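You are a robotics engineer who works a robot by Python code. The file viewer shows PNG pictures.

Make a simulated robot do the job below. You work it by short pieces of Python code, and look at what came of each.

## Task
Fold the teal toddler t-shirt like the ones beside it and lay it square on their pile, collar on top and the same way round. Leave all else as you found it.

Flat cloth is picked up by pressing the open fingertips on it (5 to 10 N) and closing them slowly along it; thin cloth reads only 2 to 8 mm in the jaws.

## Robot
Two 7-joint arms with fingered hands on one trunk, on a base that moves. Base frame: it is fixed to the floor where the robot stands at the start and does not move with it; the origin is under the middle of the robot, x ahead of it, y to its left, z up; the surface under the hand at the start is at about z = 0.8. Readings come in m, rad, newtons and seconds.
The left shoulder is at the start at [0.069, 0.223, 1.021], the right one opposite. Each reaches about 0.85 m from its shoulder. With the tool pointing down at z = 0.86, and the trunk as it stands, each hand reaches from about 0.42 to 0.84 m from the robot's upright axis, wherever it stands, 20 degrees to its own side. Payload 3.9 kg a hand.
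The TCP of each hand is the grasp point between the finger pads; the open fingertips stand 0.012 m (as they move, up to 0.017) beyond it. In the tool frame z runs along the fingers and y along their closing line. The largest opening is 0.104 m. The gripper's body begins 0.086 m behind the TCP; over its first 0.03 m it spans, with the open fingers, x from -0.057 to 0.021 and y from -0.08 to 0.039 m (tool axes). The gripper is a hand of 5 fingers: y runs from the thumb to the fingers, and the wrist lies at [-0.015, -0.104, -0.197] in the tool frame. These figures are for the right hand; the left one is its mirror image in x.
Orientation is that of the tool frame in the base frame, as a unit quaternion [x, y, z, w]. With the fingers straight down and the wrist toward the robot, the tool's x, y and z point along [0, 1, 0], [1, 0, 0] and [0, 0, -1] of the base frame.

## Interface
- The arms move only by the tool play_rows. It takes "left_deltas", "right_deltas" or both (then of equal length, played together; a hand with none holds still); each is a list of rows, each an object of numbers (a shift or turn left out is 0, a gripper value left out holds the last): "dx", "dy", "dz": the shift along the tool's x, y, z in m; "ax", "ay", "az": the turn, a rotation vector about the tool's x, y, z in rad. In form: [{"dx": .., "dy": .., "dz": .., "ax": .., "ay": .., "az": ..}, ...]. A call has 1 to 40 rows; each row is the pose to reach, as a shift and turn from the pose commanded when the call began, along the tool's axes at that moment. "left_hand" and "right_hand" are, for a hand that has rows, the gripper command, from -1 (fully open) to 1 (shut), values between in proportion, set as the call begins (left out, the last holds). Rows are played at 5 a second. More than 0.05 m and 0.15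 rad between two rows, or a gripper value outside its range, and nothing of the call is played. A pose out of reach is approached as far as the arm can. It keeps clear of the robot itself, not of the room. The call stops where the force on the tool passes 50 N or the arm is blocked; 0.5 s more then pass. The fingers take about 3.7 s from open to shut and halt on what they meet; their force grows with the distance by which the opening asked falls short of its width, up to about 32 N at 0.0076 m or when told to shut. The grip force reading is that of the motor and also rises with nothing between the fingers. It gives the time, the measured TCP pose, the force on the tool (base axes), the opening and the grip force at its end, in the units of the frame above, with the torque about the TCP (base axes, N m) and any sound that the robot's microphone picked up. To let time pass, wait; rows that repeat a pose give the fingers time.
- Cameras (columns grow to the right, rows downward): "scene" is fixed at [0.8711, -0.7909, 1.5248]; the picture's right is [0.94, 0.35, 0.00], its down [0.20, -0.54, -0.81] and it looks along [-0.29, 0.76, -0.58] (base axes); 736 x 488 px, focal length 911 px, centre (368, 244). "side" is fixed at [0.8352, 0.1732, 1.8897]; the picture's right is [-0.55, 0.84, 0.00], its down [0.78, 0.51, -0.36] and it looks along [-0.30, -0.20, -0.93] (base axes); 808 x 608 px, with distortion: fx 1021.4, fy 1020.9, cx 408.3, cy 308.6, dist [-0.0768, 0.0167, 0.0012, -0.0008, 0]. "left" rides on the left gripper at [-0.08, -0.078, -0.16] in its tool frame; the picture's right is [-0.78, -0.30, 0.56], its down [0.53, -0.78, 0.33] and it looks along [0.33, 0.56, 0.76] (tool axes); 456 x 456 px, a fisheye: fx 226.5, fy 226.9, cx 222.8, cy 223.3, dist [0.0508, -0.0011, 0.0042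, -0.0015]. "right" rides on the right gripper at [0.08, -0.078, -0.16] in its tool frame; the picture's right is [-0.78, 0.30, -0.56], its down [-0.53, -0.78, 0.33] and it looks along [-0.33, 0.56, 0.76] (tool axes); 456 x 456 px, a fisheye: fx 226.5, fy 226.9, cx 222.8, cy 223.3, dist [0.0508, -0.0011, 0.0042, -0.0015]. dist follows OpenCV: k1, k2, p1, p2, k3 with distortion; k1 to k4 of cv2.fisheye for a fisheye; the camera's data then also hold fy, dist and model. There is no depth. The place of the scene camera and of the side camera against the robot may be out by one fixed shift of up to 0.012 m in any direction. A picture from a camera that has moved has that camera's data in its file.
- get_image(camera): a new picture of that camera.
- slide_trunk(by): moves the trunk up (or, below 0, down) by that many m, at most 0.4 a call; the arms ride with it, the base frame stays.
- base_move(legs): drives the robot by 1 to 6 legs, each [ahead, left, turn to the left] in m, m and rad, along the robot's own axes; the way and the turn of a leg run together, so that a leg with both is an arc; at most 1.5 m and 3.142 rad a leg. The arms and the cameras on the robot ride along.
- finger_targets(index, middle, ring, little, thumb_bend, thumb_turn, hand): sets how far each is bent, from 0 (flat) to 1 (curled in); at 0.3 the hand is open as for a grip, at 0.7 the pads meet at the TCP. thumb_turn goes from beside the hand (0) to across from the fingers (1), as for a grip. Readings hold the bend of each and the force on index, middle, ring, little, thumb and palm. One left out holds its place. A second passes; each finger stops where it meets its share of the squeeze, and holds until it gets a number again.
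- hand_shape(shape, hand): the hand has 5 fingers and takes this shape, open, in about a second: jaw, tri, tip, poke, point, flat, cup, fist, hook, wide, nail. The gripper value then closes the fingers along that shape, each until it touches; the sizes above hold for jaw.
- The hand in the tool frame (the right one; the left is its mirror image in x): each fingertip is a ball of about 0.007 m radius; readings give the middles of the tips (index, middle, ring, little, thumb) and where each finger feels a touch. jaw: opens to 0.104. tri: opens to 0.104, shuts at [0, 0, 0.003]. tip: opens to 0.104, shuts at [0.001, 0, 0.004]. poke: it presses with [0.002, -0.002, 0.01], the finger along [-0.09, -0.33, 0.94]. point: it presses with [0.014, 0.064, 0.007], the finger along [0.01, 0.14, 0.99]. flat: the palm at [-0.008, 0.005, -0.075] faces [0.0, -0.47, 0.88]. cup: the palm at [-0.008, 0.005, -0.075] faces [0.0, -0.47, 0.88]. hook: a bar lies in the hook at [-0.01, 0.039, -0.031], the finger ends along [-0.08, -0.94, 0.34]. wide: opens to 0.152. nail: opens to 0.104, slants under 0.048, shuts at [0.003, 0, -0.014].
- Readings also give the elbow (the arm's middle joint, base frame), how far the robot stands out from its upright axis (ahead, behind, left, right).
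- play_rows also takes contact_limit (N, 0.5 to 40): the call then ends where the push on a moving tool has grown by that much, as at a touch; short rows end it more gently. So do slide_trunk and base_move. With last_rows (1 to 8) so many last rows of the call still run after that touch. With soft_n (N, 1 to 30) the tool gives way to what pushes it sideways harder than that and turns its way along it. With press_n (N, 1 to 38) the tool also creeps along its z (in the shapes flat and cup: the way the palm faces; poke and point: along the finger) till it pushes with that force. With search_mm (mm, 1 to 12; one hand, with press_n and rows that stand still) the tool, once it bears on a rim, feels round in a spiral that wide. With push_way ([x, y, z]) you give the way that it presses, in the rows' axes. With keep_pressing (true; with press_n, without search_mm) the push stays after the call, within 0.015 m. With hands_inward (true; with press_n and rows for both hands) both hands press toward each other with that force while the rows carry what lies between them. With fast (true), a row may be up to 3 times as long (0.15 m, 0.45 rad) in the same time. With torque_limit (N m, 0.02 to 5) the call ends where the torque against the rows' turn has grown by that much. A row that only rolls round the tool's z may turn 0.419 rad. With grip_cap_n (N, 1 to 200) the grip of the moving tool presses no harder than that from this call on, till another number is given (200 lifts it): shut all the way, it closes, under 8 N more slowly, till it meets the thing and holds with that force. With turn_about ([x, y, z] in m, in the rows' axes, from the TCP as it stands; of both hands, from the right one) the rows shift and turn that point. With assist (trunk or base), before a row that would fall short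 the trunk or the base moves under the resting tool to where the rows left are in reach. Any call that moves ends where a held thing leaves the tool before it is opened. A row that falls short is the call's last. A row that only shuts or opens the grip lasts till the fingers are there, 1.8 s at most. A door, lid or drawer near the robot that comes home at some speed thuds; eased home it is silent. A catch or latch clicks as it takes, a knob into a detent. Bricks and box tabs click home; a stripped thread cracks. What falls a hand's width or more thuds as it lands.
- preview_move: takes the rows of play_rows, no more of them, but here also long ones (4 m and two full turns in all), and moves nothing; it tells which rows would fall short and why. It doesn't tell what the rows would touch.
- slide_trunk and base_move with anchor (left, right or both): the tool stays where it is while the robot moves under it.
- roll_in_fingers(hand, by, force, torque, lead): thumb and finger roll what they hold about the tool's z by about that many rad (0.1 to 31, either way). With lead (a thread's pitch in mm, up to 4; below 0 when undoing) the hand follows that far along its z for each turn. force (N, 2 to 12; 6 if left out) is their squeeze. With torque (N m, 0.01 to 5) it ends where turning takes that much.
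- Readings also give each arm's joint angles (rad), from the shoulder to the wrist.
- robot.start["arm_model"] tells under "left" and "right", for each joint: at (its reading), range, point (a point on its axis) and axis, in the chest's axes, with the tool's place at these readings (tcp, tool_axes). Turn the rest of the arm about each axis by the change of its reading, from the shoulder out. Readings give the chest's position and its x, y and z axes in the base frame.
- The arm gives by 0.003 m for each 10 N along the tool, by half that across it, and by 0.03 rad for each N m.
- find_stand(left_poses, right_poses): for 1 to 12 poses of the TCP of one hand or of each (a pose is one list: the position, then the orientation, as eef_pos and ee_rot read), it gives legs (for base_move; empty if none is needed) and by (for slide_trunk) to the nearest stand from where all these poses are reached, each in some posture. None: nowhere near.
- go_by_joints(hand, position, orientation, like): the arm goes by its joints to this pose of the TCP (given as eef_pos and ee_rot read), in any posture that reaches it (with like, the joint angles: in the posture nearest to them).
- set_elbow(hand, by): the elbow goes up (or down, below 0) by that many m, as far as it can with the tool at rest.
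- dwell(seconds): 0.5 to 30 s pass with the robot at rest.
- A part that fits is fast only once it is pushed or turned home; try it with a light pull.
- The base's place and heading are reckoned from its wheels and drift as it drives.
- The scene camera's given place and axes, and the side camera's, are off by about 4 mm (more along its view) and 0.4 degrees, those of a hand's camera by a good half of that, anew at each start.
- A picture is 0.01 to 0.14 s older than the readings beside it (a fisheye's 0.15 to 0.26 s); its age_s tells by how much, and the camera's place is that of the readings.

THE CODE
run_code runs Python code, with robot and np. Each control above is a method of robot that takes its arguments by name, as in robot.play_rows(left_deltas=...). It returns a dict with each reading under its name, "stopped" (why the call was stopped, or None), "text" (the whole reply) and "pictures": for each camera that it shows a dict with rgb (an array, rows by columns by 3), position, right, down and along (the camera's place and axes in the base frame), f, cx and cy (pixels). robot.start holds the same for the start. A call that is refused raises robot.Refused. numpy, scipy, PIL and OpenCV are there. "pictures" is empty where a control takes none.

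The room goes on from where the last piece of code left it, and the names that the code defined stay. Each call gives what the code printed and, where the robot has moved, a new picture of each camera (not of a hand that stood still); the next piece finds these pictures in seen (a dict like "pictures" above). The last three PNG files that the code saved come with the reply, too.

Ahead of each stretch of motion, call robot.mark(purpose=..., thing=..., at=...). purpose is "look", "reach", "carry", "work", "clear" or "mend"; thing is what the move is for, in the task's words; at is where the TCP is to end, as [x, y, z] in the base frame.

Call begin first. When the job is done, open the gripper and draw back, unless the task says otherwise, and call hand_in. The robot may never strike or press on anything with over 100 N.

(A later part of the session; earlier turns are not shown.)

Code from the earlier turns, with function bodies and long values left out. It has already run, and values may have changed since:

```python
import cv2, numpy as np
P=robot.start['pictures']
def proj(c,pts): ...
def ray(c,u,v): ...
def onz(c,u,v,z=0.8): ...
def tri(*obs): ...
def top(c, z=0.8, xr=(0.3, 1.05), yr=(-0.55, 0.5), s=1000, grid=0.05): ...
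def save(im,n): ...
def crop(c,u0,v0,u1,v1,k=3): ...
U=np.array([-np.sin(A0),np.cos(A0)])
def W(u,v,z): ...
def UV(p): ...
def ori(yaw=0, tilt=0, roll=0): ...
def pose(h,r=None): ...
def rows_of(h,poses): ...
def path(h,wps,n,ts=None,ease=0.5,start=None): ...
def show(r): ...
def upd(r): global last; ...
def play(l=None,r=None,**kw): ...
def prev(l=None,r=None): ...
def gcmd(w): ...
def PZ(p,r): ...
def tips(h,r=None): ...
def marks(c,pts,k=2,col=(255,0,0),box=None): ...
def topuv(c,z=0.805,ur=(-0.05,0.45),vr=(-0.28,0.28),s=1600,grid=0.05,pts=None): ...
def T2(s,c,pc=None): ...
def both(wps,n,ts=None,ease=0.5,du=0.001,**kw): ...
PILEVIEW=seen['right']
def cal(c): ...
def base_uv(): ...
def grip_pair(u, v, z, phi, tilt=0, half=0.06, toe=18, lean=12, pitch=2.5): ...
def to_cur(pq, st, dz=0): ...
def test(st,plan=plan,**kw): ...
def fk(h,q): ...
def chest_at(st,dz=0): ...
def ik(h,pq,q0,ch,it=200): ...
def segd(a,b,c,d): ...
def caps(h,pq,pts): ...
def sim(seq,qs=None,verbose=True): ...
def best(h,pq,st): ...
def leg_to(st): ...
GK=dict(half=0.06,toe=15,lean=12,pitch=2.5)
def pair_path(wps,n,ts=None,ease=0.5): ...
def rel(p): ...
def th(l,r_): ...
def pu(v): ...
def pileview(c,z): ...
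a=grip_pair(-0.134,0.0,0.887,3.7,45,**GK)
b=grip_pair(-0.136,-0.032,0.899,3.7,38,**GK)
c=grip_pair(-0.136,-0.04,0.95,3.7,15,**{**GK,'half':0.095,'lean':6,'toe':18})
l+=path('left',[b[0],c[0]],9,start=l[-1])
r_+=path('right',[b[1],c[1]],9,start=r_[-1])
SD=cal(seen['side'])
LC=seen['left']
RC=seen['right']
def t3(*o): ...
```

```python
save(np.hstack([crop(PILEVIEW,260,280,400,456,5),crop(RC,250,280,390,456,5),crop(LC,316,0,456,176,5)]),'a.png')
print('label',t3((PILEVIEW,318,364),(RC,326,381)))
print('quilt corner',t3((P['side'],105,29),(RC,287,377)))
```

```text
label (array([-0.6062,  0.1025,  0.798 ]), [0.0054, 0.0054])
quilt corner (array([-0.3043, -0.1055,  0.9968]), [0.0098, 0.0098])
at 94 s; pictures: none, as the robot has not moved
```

```python
save(np.hstack([crop(PILEVIEW,260,280,400,456,3.6),crop(RC,250,280,390,456,3.6),crop(LC,316,0,456,176,3.6)]),'a.png')
for z in(0.8,0.83,0.86): print(z,[UV(onz(RC,*uv,z)).round(2) for uv in[(300,312),(291,348),(353,408),(377,432)]],[UV(onz(LC,*uv,z)).round(2) for uv in[(355,95),(398,103)]])
PHI=3.7
def nudge(side,d,v,z,toe=70,tilt=35,w=0.045):
    # pose that puts the middle fingertip's centre d from the pile's centre line, at v, height z
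    sg=1 if side=='left' else -1
    q=ori(PHI-sg*toe,tilt)
    tip=np.array([sg*0.011,w/2+0.008,0.004])
    return W(pu(v)+sg*d,v,z)-q.apply(tip),q
seq=[(nudge('left',d,0.14,z),nudge('right',d,0.15,z)) for d,z in[(0.15,0.92),(0.135,0.862),(0.07,0.862)]]
sim([(base_uv(),s) for s in seq]);prev([s[0] for s in seq],[s[1] for s in seq])
for nm,t in dict(index=(0.006,0.031,0.004),ring=(-0.027,0.031,0),little=(-0.042,0.033,-0.012),thumbtip=(0,-0.031,0.004),thumbmid=(0,-0.05,-0.02),thenar=(0,-0.068,-0.065),wrist=(-0.015,-0.104,-0.197),cam=(0.085,-0.086,-0.171)).items(): print(nm,UV(seq[2][1][0]+seq[2][1][1].apply(t)))
```

```text
0.8 [array([-0.48,  0.21,  0.8 ]), array([-0.48,  0.11,  0.8 ]), array([-0.75,  0.1 ,  0.8 ]), array([-0.92,  0.09,  0.8 ])] [array([-0.48,  0.23,  0.8 ]), array([-0.48,  0.1 ,  0.8 ])]
0.83 [array([-0.45,  0.17,  0.83]), array([-0.45,  0.08,  0.83]), array([-0.69,  0.07,  0.83]), array([-0.84,  0.06,  0.83])] [array([-0.44,  0.18,  0.83]), array([-0.44,  0.07,  0.83])]
0.86 [array([-0.42,  0.13,  0.86]), array([-0.42,  0.05,  0.86]), array([-0.63,  0.04,  0.86]), array([-0.76,  0.03,  0.86])] [array([-0.4 ,  0.14,  0.86]), array([-0.39,  0.04,  0.86])]
l e0.000 q[ 1.5  0.5 -1.   0.9  2.2 -1.1 -1.2] el[ 0.27 -0.24  0.96] r e0.000 q[ 1.5  0.6 -1.   0.8  2.3 -1.2 -1.3] el[-0.51 -0.21  0.96]  gap 0.268 fing-fing
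l e0.000 q[ 1.4  0.5 -1.   0.9  2.2 -1.  -1.2] el[ 0.26 -0.25  0.93] r e0.000 q[ 1.4  0.6 -1.   0.8  2.3 -1.2 -1.4] el[-0.51 -0.21  0.94]  gap 0.238 fing-fing
l e0.000 q[ 1.4  0.4 -1.   1.   2.1 -0.9 -1.1] el[ 0.24 -0.24  0.92] r e0.000 q[ 1.4  0.5 -1.   0.9  2.2 -1.1 -1.3] el[-0.49 -0.2   0.93]  gap 0.108 fing-fing
every row is in reach
left fingertips at the last pose, as now bent (base frame): [[0.743, -0.275, 0.858], [0.759, -0.274, 0.859], [0.775, -0.269, 0.862], [0.79, -0.261, 0.873], [0.743, -0.235, 0.831]]
right fingertips at the last pose, as now bent (base frame): [[0.715, -0.412, 0.859], [0.729, -0.421, 0.858], [0.742, -0.432, 0.862], [0.753, -0.444, 0.873], [0.699, -0.449, 0.832]]
index [-0.1927  0.1338  0.8623]
ring [-0.2041  0.1648  0.8656]
little [-0.2134  0.1778  0.8765]
thumbtip [-0.2431  0.1253  0.8267]
thumbmid [-0.2713  0.1171  0.8355]
thenar [-0.3102  0.1057  0.862 ]
wrist [-0.4154  0.0906  0.9495]
cam [-0.3588  0.0029  0.9385]
at 94 s; pictures: scene, side, a.png
```

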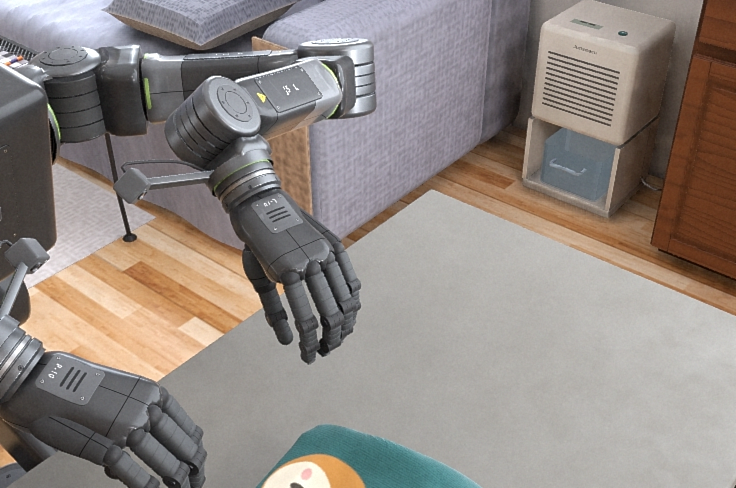

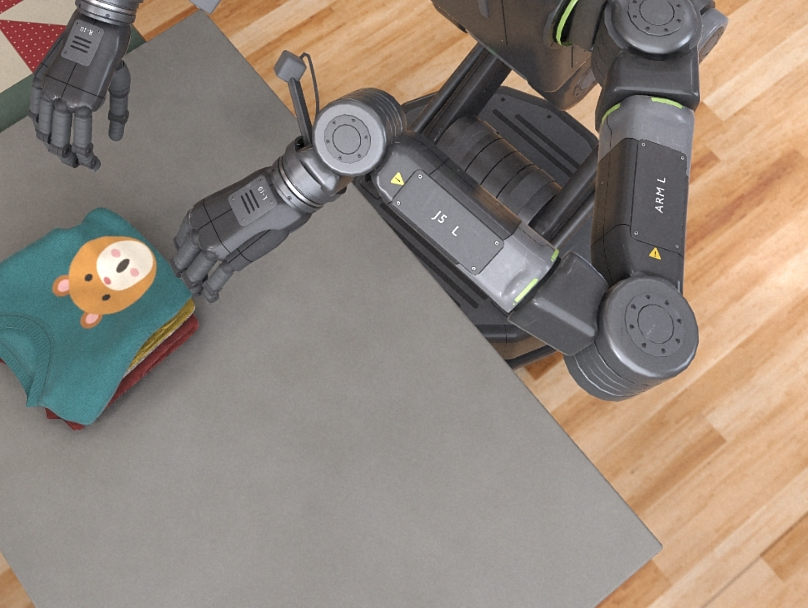

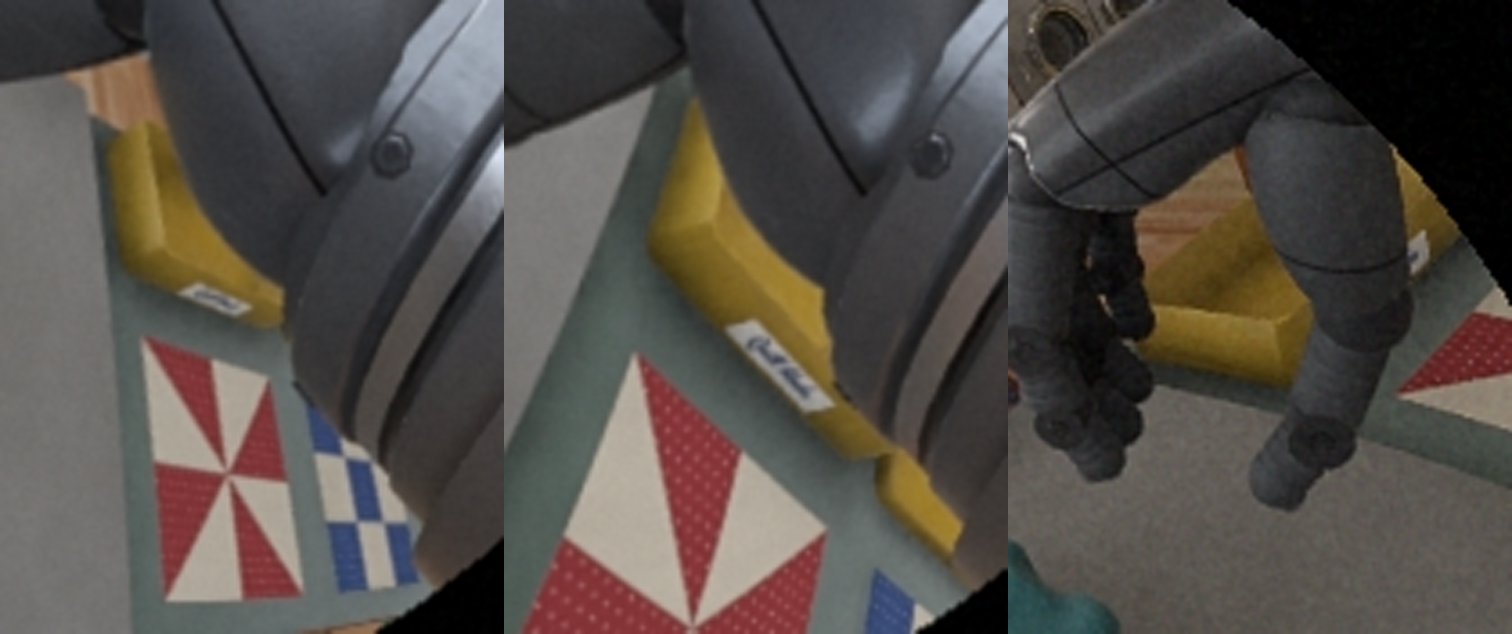

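```python
robot.mark(purpose="reach",thing="folded teal t-shirt: its two shoulder edges, to tuck them in square",at=nudge('left',0.14,0.14,0.866)[0].tolist())
lp=path('left',[nudge('left',0.145,0.075,0.925,50,27),nudge('left',0.14,0.14,0.866)],15)
rp=path('right',[nudge('right',0.145,0.085,0.925,50,27),nudge('right',0.14,0.148,0.866)],15)
res=prev(lp,rp)
if 'every row' in res['text']: r=play(lp,rp,left_hand=gcmd(0.045),right_hand=gcmd(0.045))
```

```text
every row is in reach
left fingertips at the last pose, as now bent (base frame): [[0.761, -0.208, 0.862], [0.778, -0.206, 0.863], [0.794, -0.201, 0.866], [0.809, -0.194, 0.877], [0.761, -0.167, 0.835]]
right fingertips at the last pose, as now bent (base frame): [[0.694, -0.478, 0.863], [0.708, -0.488, 0.862], [0.721, -0.499, 0.866], [0.732, -0.511, 0.877], [0.678, -0.515, 0.836]]
t 97.0 stopped None
left uvz [0.0323 0.1197 0.8524] F [0.3, -0.6, -0.9] open 0.0446 grip 0.1 ff [0.1, 0.0, 0.1, 0.0, 0.0, 0.0] q [1.401, 0.538, -0.923, 0.929, 2.166, -1.056, -1.222]
right uvz [-0.291   0.1293  0.8524] F [-0.6, -0.5, -0.2] open 0.0449 grip 0.0 ff [0.0, 0.1, 0.0, 0.0, 0.0, 0.1] q [1.408, 0.63, -0.927, 0.867, 2.258, -1.175, -1.314]
at 97 s; pictures: scene, right, left, side
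```

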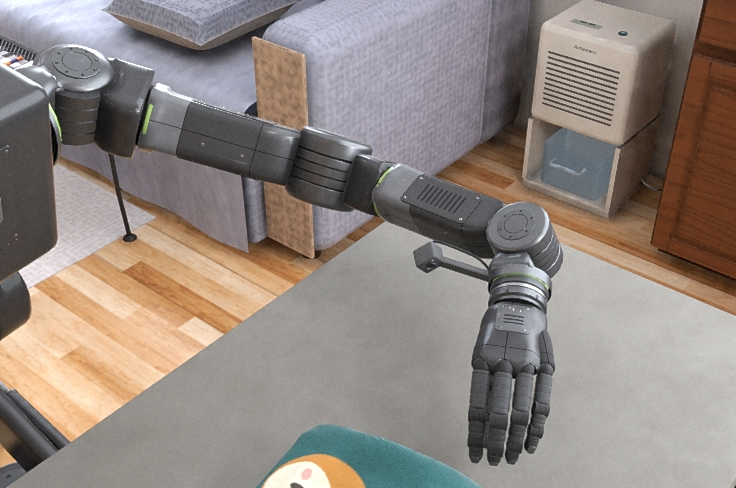

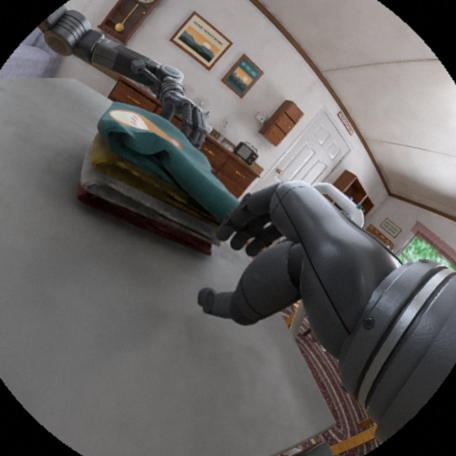

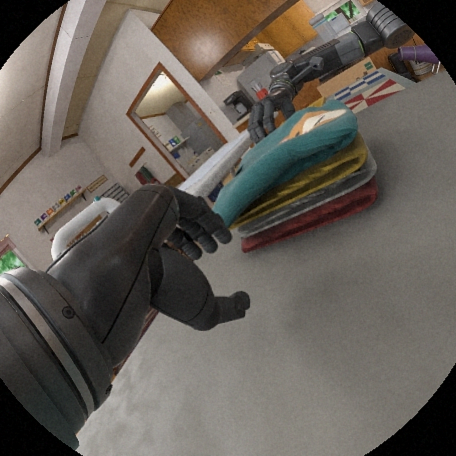

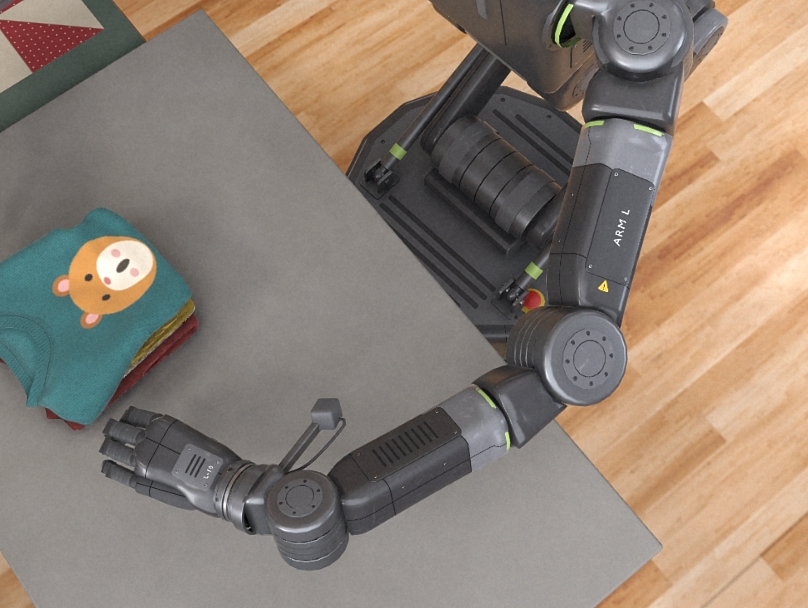

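```python
save(crop(seen['left'],170,60,456,330,3.6),'a.png');save(crop(seen['right'],0,60,286,330,3.6),'b.png')
save(crop(seen['side'],0,200,240,520,3.5),'c.png')
print(np.array([UV(t) for t in np.vstack([tips('left'),tips('right')])]))
```

```text
[[ 0.0048  0.1251  0.8664]
 [ 0.0121  0.1406  0.8664]
 [ 0.02    0.1545  0.8692]
 [ 0.032   0.1671  0.8814]
 [ 0.0528  0.1099  0.833 ]
 [-0.2642  0.1314  0.8665]
 [-0.2683  0.1474  0.8663]
 [-0.2752  0.1619  0.8696]
 [-0.2845  0.1759  0.8806]
 [-0.3121  0.1232  0.8325]]
at 97 s; pictures: a.png, b.png, c.png
```

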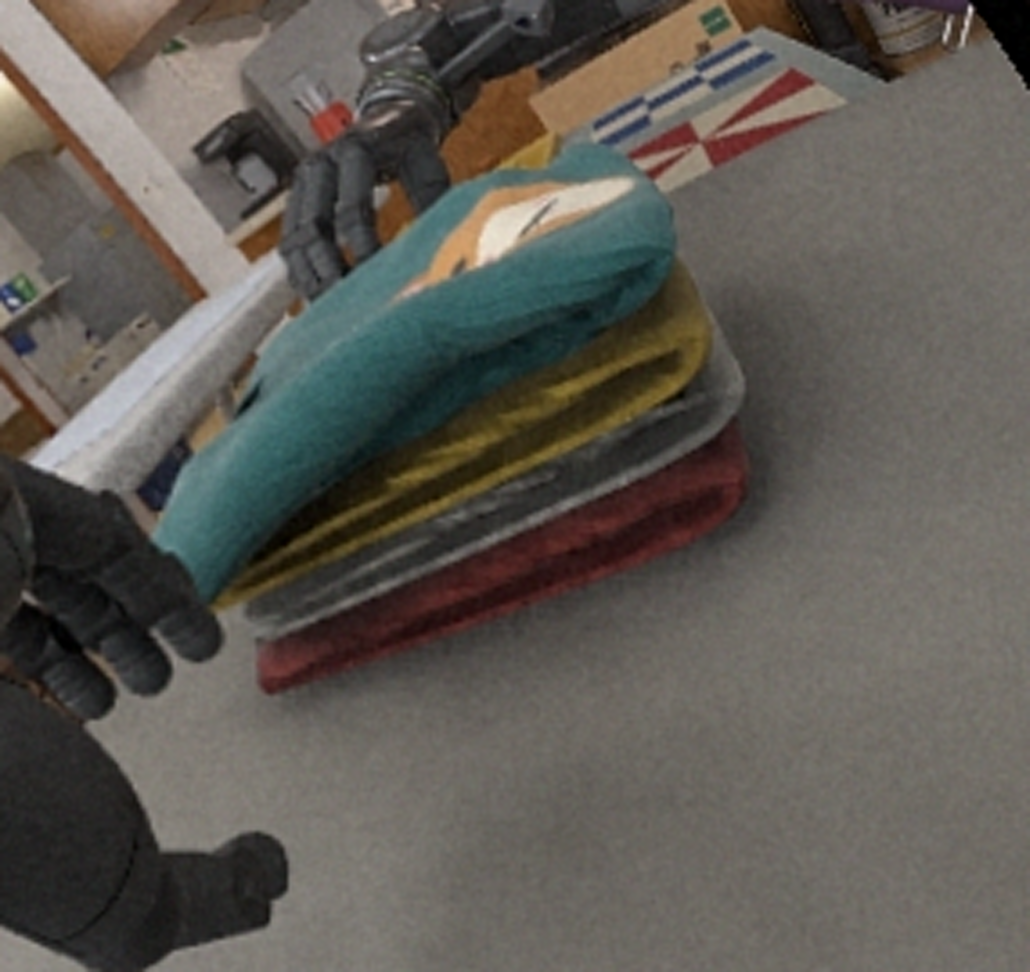

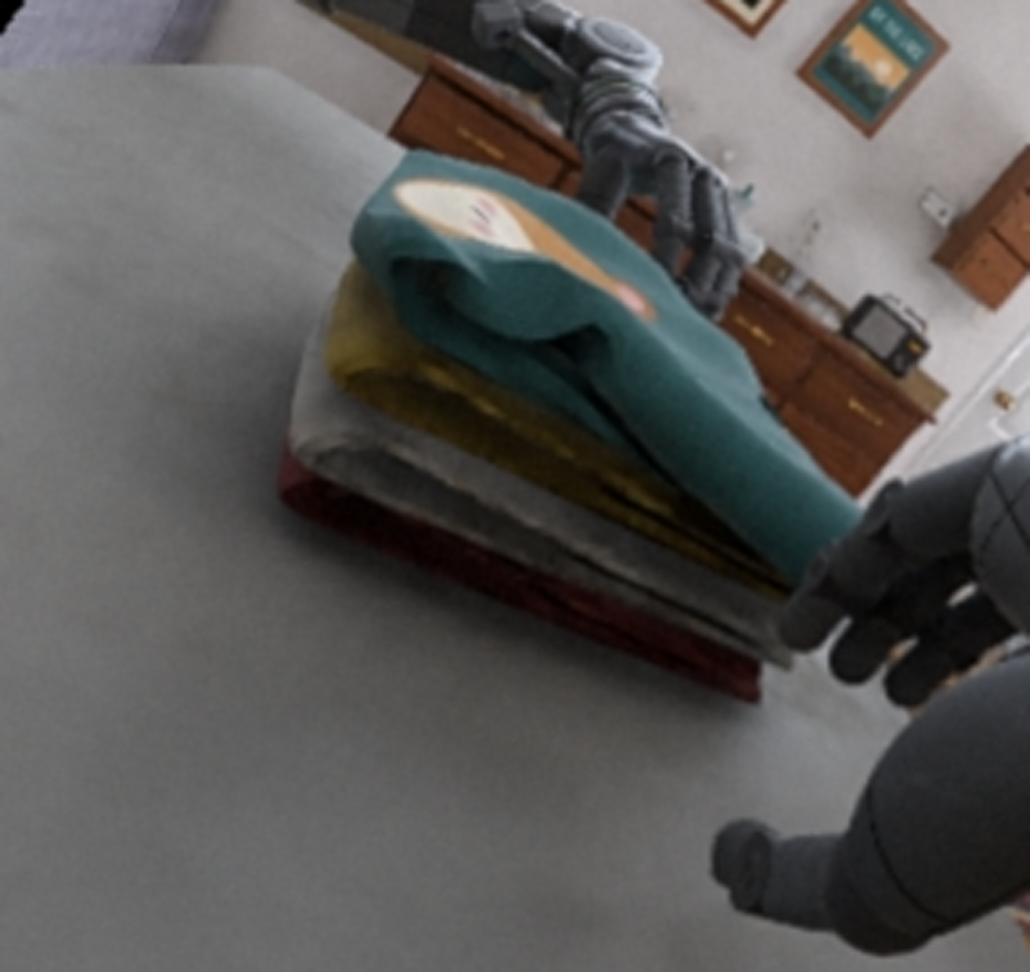

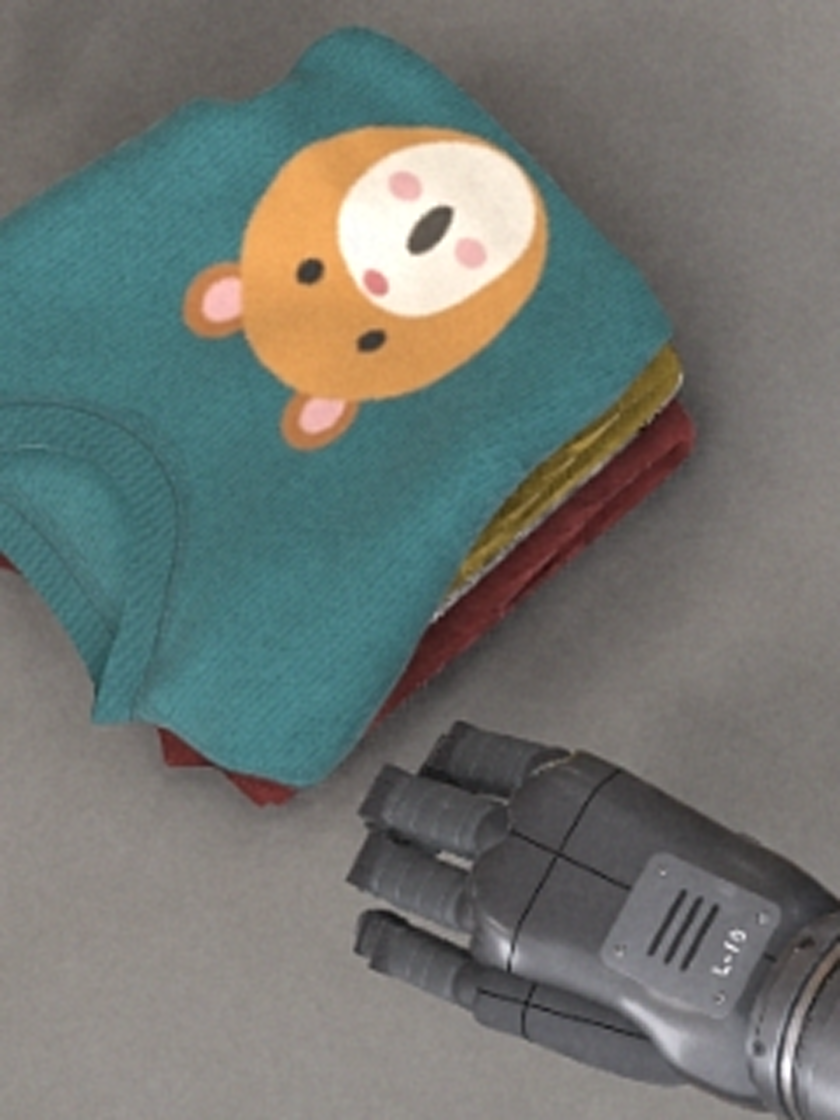

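```python
def onu(c,px,py,u):
    d=ray(c,px,py);p=np.array(c['position']);t=(u-UV(p)[0])/(d[:2]@U);return UV(p+d*t)
def px(x,y,x0,y0=60,k=3.6): return x0+(x+.5)/k-.5,y0+(y+.5)/k-.5
print('left wing tip from side, by z',[UV(onz(cal(seen['side']),89,424,z)) for z in(0.85,0.86,0.87)])
for nm,xy in dict(lowtip=(212,600),mid=(250,500),top=(160,530),low2=(300,510),yellowcorner=(222,604)).items():
    print('L',nm,[onu(seen['left'],*px(*xy,170),u) for u in(-0.025,-0.045)])
for nm,xy in dict(lowtip=(795,585),mid=(760,500),top=(855,505),low2=(700,505),yellowcorner=(790,597),grey=(790,665)).items():
    print('R',nm,[onu(seen['right'],*px(*xy,0),u) for u in(-0.216,-0.24)])
```

```text
left wing tip from side, by z [array([-0.0291,  0.1599,  0.85  ]), array([-0.025 ,  0.1592,  0.86  ]), array([-0.0208,  0.1585,  0.87  ])]
L lowtip [array([-0.025 ,  0.1416,  0.8578]), array([-0.045 ,  0.1607,  0.8482])]
L mid [array([-0.025 ,  0.1072,  0.8802]), array([-0.045 ,  0.1222,  0.8733])]
L top [array([-0.025 ,  0.139 ,  0.8849]), array([-0.045 ,  0.1578,  0.8785])]
L low2 [array([-0.025 ,  0.0966,  0.8714]), array([-0.045 ,  0.1103,  0.8634])]
L yellowcorner [array([-0.025 ,  0.1395,  0.8553]), array([-0.045 ,  0.1584,  0.8454])]
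R lowtip [array([-0.216 ,  0.1554,  0.8579]), array([-0.24  ,  0.1379,  0.8674])]
R mid [array([-0.216 ,  0.1255,  0.8764]), array([-0.24  ,  0.1115,  0.8837])]
R top [array([-0.216 ,  0.1529,  0.8906]), array([-0.24  ,  0.1357,  0.8962])]
R low2 [array([-0.216 ,  0.1109,  0.8659]), array([-0.24  ,  0.0987,  0.8744])]
R yellowcorner [array([-0.216 ,  0.157 ,  0.8534]), array([-0.24  ,  0.1393,  0.8634])]
R grey [array([-0.216 ,  0.1761,  0.8307]), array([-0.24  ,  0.1561,  0.8434])]
at 97 s; pictures: none, as the robot has not moved
```

```python
robot.mark(purpose="work",thing="folded teal t-shirt: tuck both shoulder edges in, square with the pile",at=nudge('left',0.074,0.146,0.864,76)[0].tolist())
lp=path('left',[nudge('left',0.112,0.146,0.863,75),nudge('left',0.074,0.146,0.864,76)],12,ease=0.3)
rp=path('right',[nudge('right',0.112,0.154,0.865,75),nudge('right',0.074,0.154,0.865,76)],12,ease=0.3)
res=prev(lp,rp)
if 'every row' in res['text']: r=play(lp,rp,contact_limit=4)
```

```text
every row is in reach
left fingertips at the last pose, as now bent (base frame): [[0.749, -0.276, 0.863], [0.766, -0.276, 0.863], [0.782, -0.273, 0.867], [0.798, -0.267, 0.878], [0.753, -0.226, 0.83]]
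right fingertips at the last pose, as now bent (base frame): [[0.72, -0.414, 0.864], [0.735, -0.421, 0.864], [0.749, -0.43, 0.868], [0.761, -0.442, 0.879], [0.704, -0.461, 0.831]]
t 99.9 stopped stopped in row 10 (left hand): the force on the tool changed by as much as was asked; the commanded pose now lies on the row's line, as far along as the tool got
left uvz [-0.01    0.1292  0.8476] F [1.0, 3.2, -1.1] open 0.0439 grip 0.0 ff [0.0, 0.1, 0.0, 0.0, 0.0, 0.0] q [1.466, 0.393, -0.965, 0.735, 2.201, -1.141, -1.318]
right uvz [-0.2472  0.1409  0.8514] F [-1.9, -4.7, 0.5] open 0.0434 grip 0.0 ff [2.9, 0.0, 0.0, 0.0, 0.0, 0.0] q [1.485, 0.457, -0.927, 0.641, 2.225, -1.285, -1.398]
at 100 s; pictures: scene, right, left, side
```

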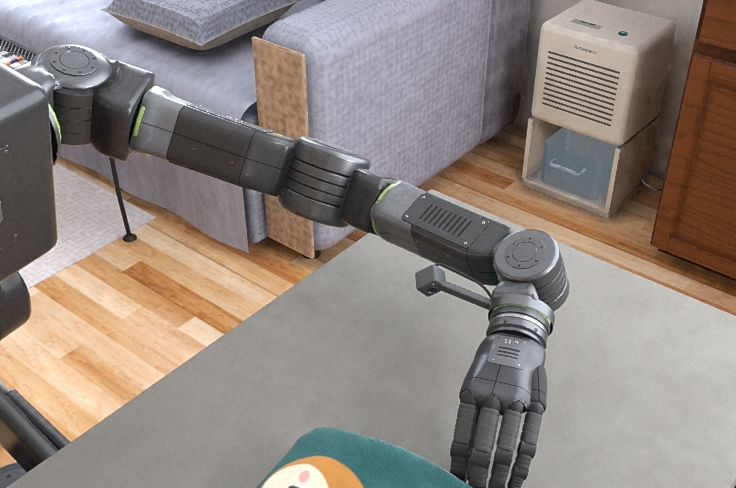

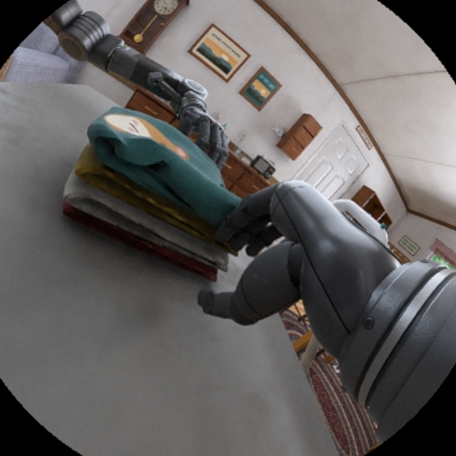

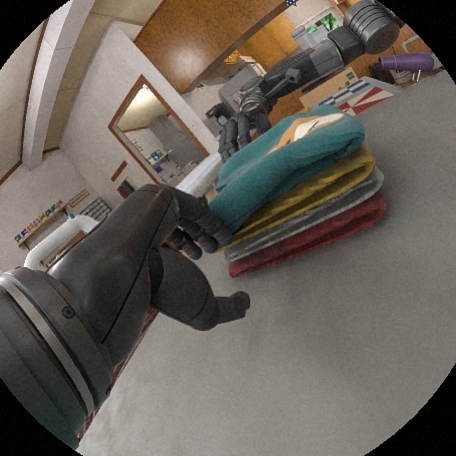

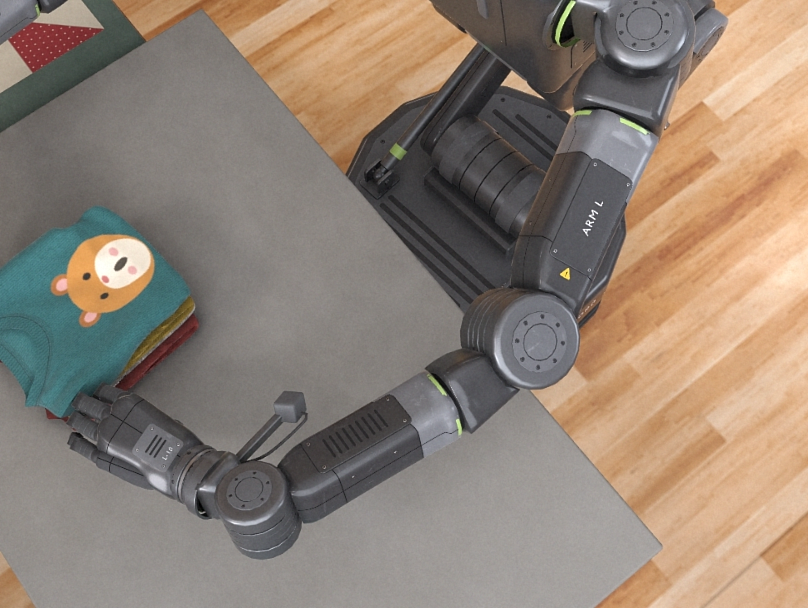

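```python
save(np.hstack([crop(seen['left'],170,60,456,330,2.8),crop(seen['right'],0,60,286,330,2.8)]),'a.png')
save(crop(seen['side'],0,200,240,520,3.2),'c.png')
```

```text
at 100 s; pictures: a.png, c.png
```

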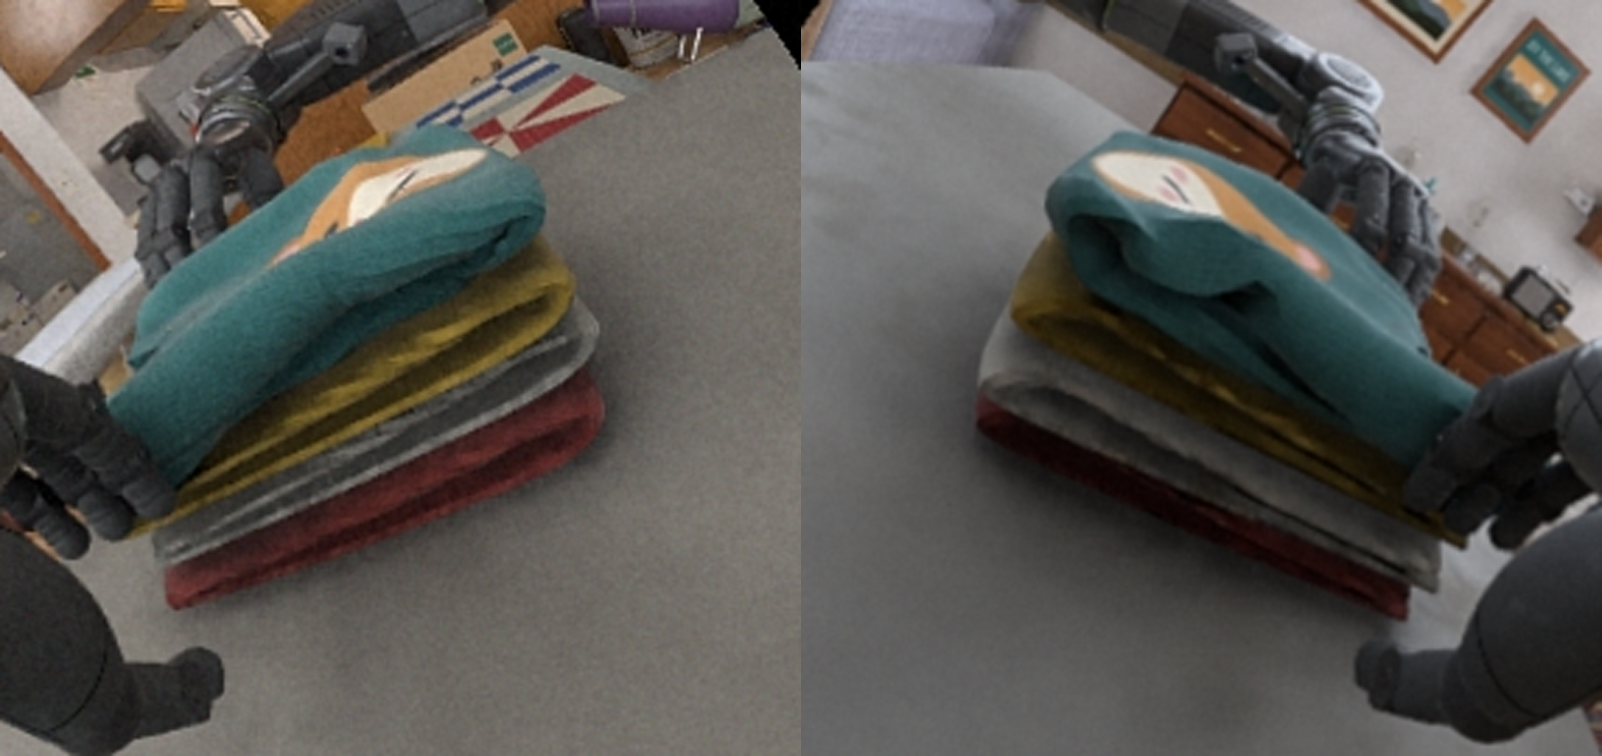

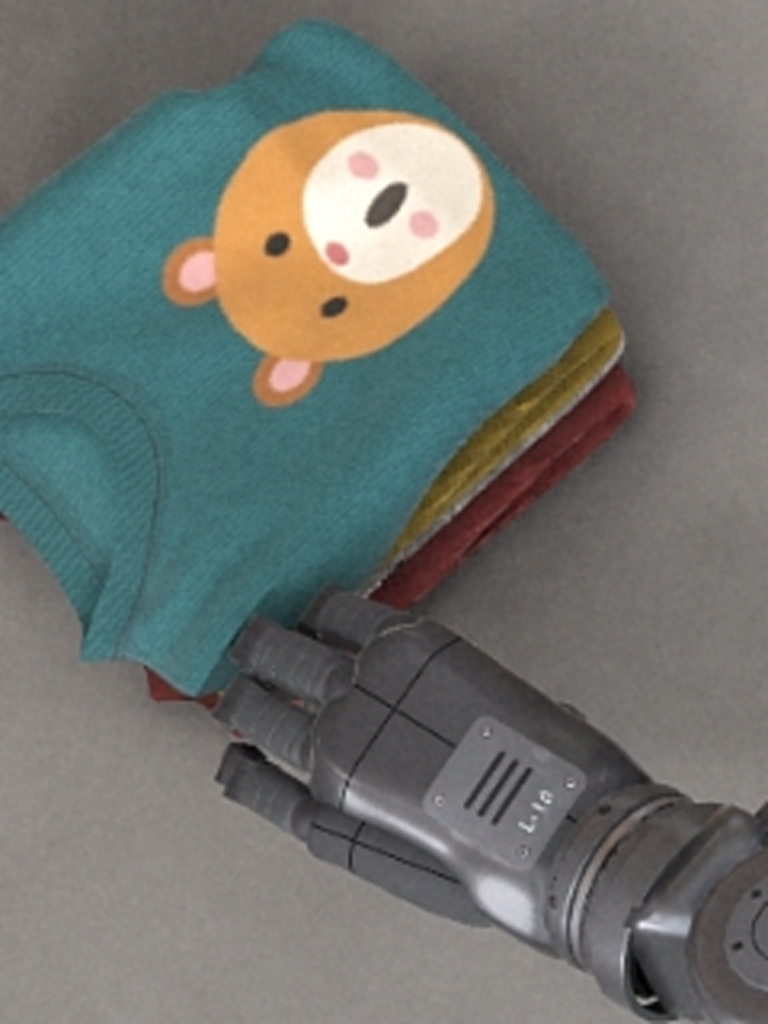

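```python
print(r['text'])
print(np.array([UV(t) for t in np.vstack([tips('left'),tips('right')])]))
A=P['side']['rgb'];B=seen['side']['rgb']
save(np.hstack([crop(P['side'],120,280,220,400,6),crop(seen['side'],120,280,220,400,6)]),'a.png')
save(np.hstack([marks(seen['left'],tips('left'),7,box=(170,170,290,290)),marks(seen['right'],tips('right'),7,box=(170,170,290,290))]),'b.png')
```

```text
time_s: 99.9
left_eef_pos: [0.7624, -0.2296, 0.8476]
left_ee_rot: [0.953, 0.025, 0.006, 0.301]
left_wrist_force: [1.0, 3.2, -1.1]
left_wrist_torque: [-0.11, 0.03, -0.02]
left_opening: 0.0439
left_grip_force: 0.0
left_shape: jaw
left_bend: [0.54, 0.53, 0.53, 0.53, 0.52, 1.0]
left_finger forces: [0.0, 0.1, 0.0, 0.0, 0.0, 0.0]
left_fingertips: [[-0.006, 0.0268, 0.0036], [0.011, 0.03, 0.004], [0.0269, 0.0303, 0.0008], [0.0433, 0.0324, -0.0125], [-0.0008, -0.0298, 0.0028]]
left_joint angles: [1.466, 0.393, -0.965, 0.735, 2.201, -1.141, -1.318]
left_elbow: [0.483, 0.083, 0.937]
right_eef_pos: [0.7105, -0.4613, 0.8514]
right_ee_rot: [0.217, 0.929, 0.293, 0.068]
right_wrist_force: [-1.9, -4.7, 0.5]
right_wrist_torque: [0.15, -0.05, -0.01]
right_opening: 0.0434
right_grip_force: 0.0
right_shape: jaw
right_bend: [0.54, 0.53, 0.53, 0.53, 0.53, 1.0]
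right_finger forces: [2.9, 0.0, 0.0, 0.0, 0.0, 0.0]
right_fingertips: [[0.0058, 0.0275, 0.0044], [-0.011, 0.0292, 0.0042], [-0.0268, 0.0299, 0.0], [-0.0428, 0.0322, -0.0119], [-0.0002, -0.0294, 0.0035]]
right_touch: [[0.01, 0.0303, 0.0113], -, -, -, -]
right_joint angles: [1.485, 0.457, -0.927, 0.641, 2.225, -1.285, -1.398]
right_elbow: [0.335, -0.588, 0.945]
left joints allow a turn about the tool's z of: [0.175, -0.698]
right joints allow a turn about the tool's z of: [0.873, -0.175]
trunk travel left (down, up): [-0.149, 0.242]
robot x, y, heading: [0.058, -0.1619, -0.208]
stands out: [0.76, 0.43, 0.41, 0.43]
chest position: [0.0887, -0.1745, 1.0285]
chest axes: [[0.9562, -0.203, -0.211], [0.2078, 0.9782, 0.0003], [0.2063, -0.0441, 0.9775]]
stopped in row 10 (left hand): the force on the tool changed by as much as was asked; the commanded pose now lies on the row's line, as far along as the tool got
[[-0.0347  0.1312  0.8601]
 [-0.032   0.1482  0.8615]
 [-0.0255  0.1628  0.8642]
 [-0.0147  0.1765  0.8763]
 [ 0.0113  0.1212  0.8282]
 [-0.2215  0.14    0.8636]
 [-0.2234  0.1567  0.8647]
 [-0.2282  0.1719  0.8685]
 [-0.236   0.1867  0.8796]
 [-0.2689  0.137   0.8317]]
at 100 s; pictures: a.png, b.png
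```

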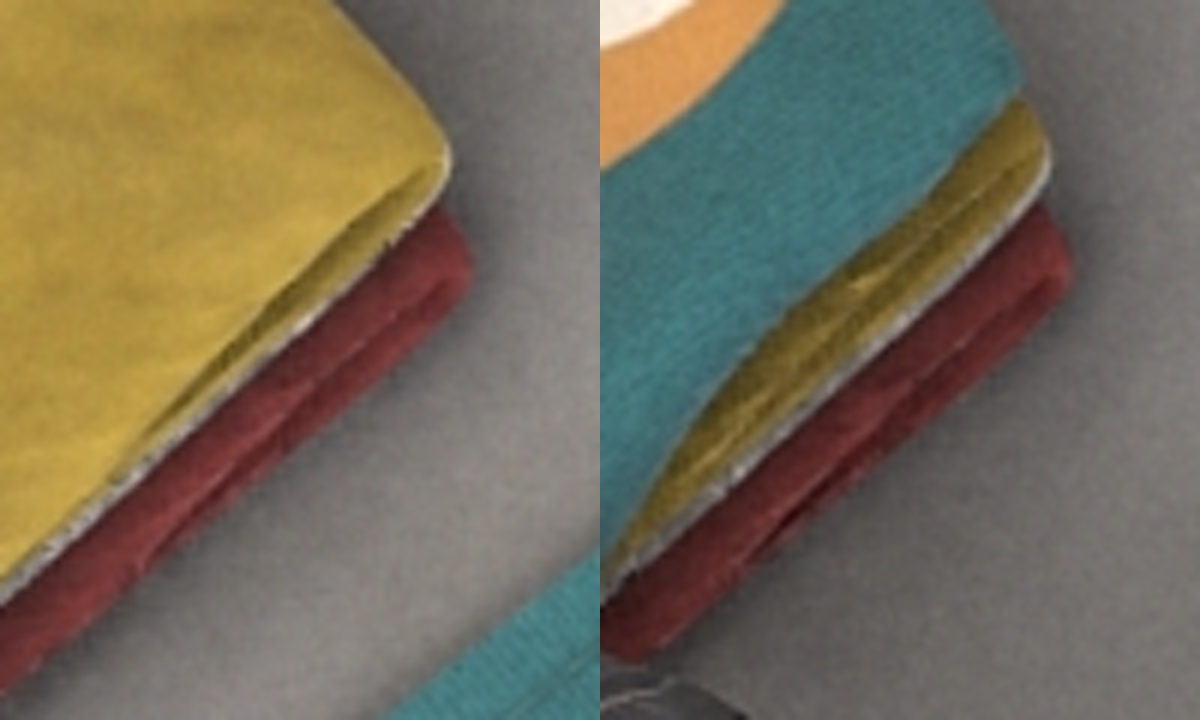

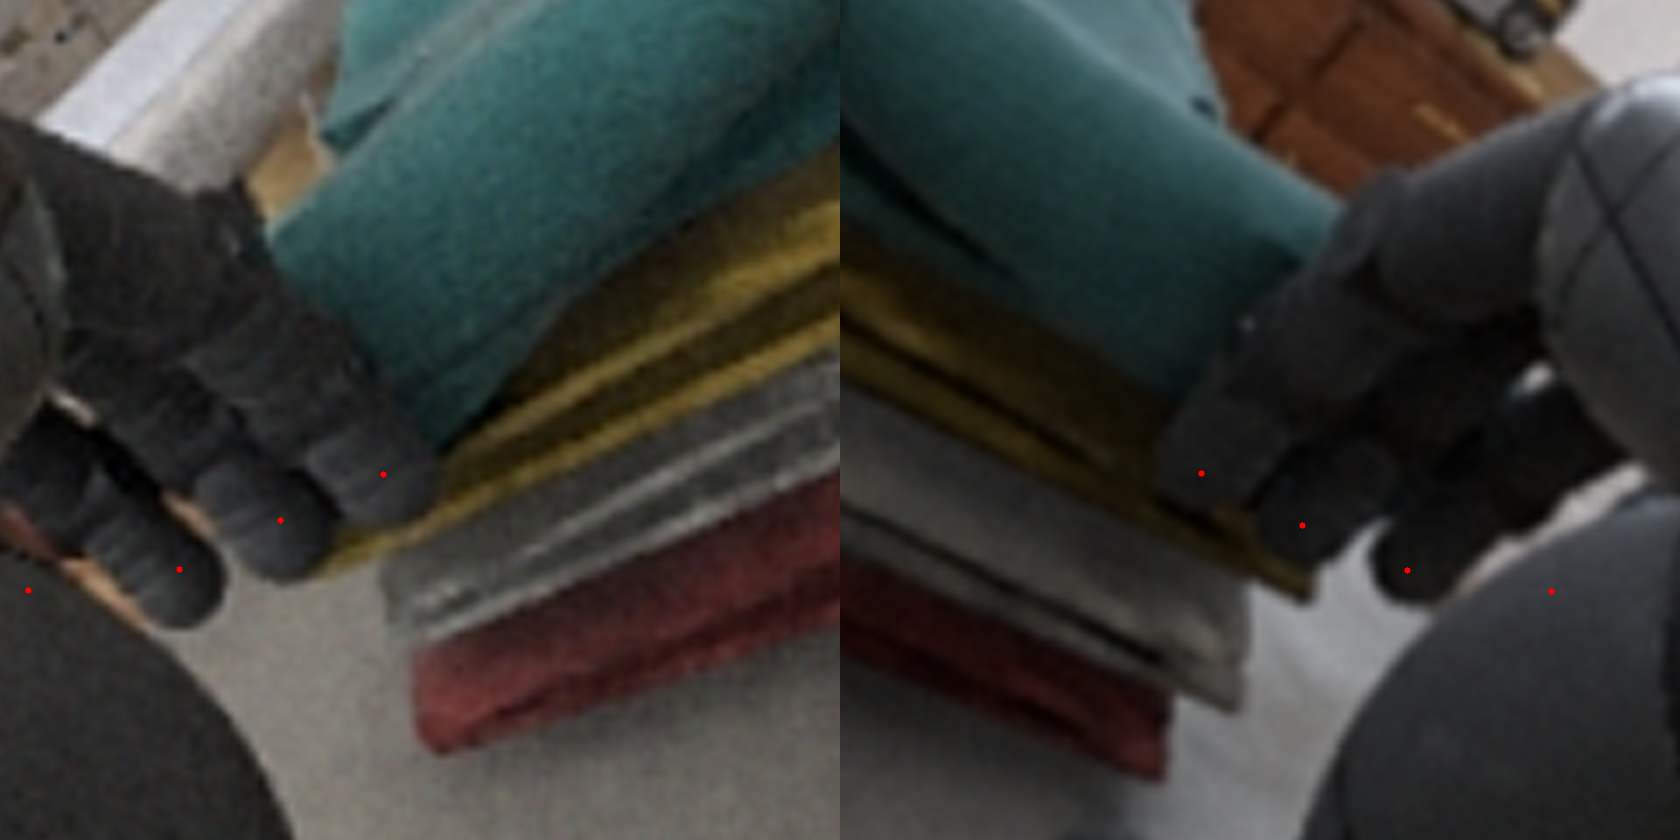

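```python
def seg(side,v,pts,ns):
    out=[];st=None
    for (d,z),n in zip(pts,ns):
        out+=path(side,[nudge(side,d,v,z,76)],n,ease=0,start=st);st=out[-1]
    return out
lp=seg('left',0.147,[(0.100,0.865),(0.097,0.873),(0.071,0.873)],[1,2,7])
rp=seg('right',0.155,[(0.099,0.867),(0.096,0.874),(0.074,0.874)],[1,2,7])
res=prev(lp,rp)
if 'every row' in res['text']: r=play(lp,rp,contact_limit=5)
```

```text
every row is in reach
left fingertips at the last pose, as now bent (base frame): [[0.749, -0.279, 0.872], [0.766, -0.28, 0.874], [0.782, -0.277, 0.877], [0.797, -0.272, 0.888], [0.753, -0.231, 0.84]]
right fingertips at the last pose, as now bent (base frame): [[0.719, -0.414, 0.871], [0.735, -0.42, 0.873], [0.749, -0.429, 0.876], [0.761, -0.44, 0.887], [0.704, -0.46, 0.839]]
t 102.8 stopped None
left uvz [-0.0357  0.1276  0.8594] F [0.5, -0.3, -0.8] open 0.0461 grip 0.2 ff [0.0, 0.0, 0.1, 0.0, 0.0, 0.0] q [1.478, 0.367, -0.965, 0.775, 2.169, -1.115, -1.271]
right uvz [-0.2253  0.1391  0.8585] F [-0.5, -0.7, -0.3] open 0.0454 grip 0.0 ff [0.0, 0.1, 0.0, 0.0, 0.0, 0.1] q [1.487, 0.436, -0.923, 0.679, 2.203, -1.258, -1.36]
at 103 s; pictures: scene, right, left, side
```

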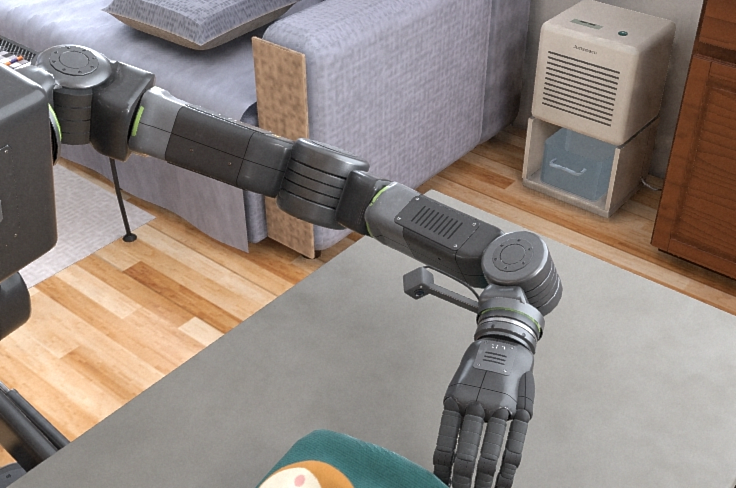

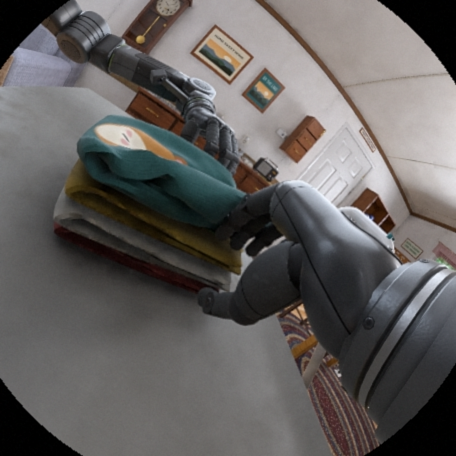

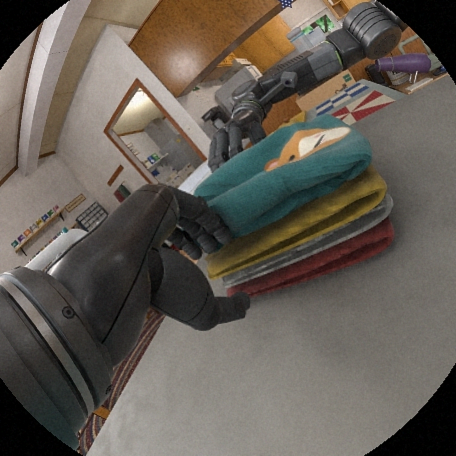

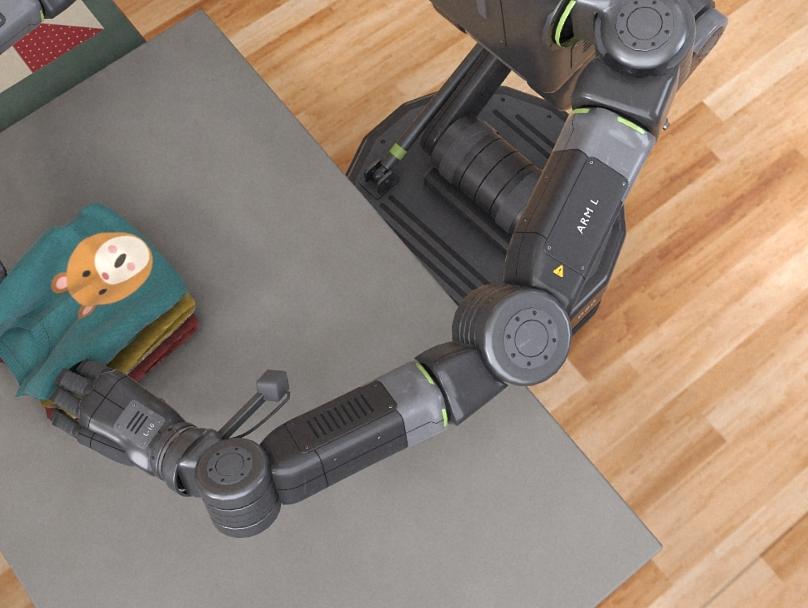

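```python
print(np.array([UV(t) for t in np.vstack([tips('left'),tips('right')])]))
save(np.hstack([crop(seen['left'],170,60,456,330,2.8),crop(seen['right'],0,60,286,330,2.8)]),'a.png')
save(crop(seen['side'],0,200,240,520,3.2),'c.png')
```

```text
[[-0.0633  0.1296  0.8728]
 [-0.0582  0.1461  0.8732]
 [-0.0519  0.1608  0.8761]
 [-0.0415  0.1747  0.8882]
 [-0.013   0.1199  0.8392]
 [-0.1974  0.1377  0.8721]
 [-0.2007  0.1545  0.8727]
 [-0.2058  0.1698  0.8756]
 [-0.2135  0.1847  0.8866]
 [-0.2471  0.1354  0.8388]]
at 103 s; pictures: a.png, c.png
```

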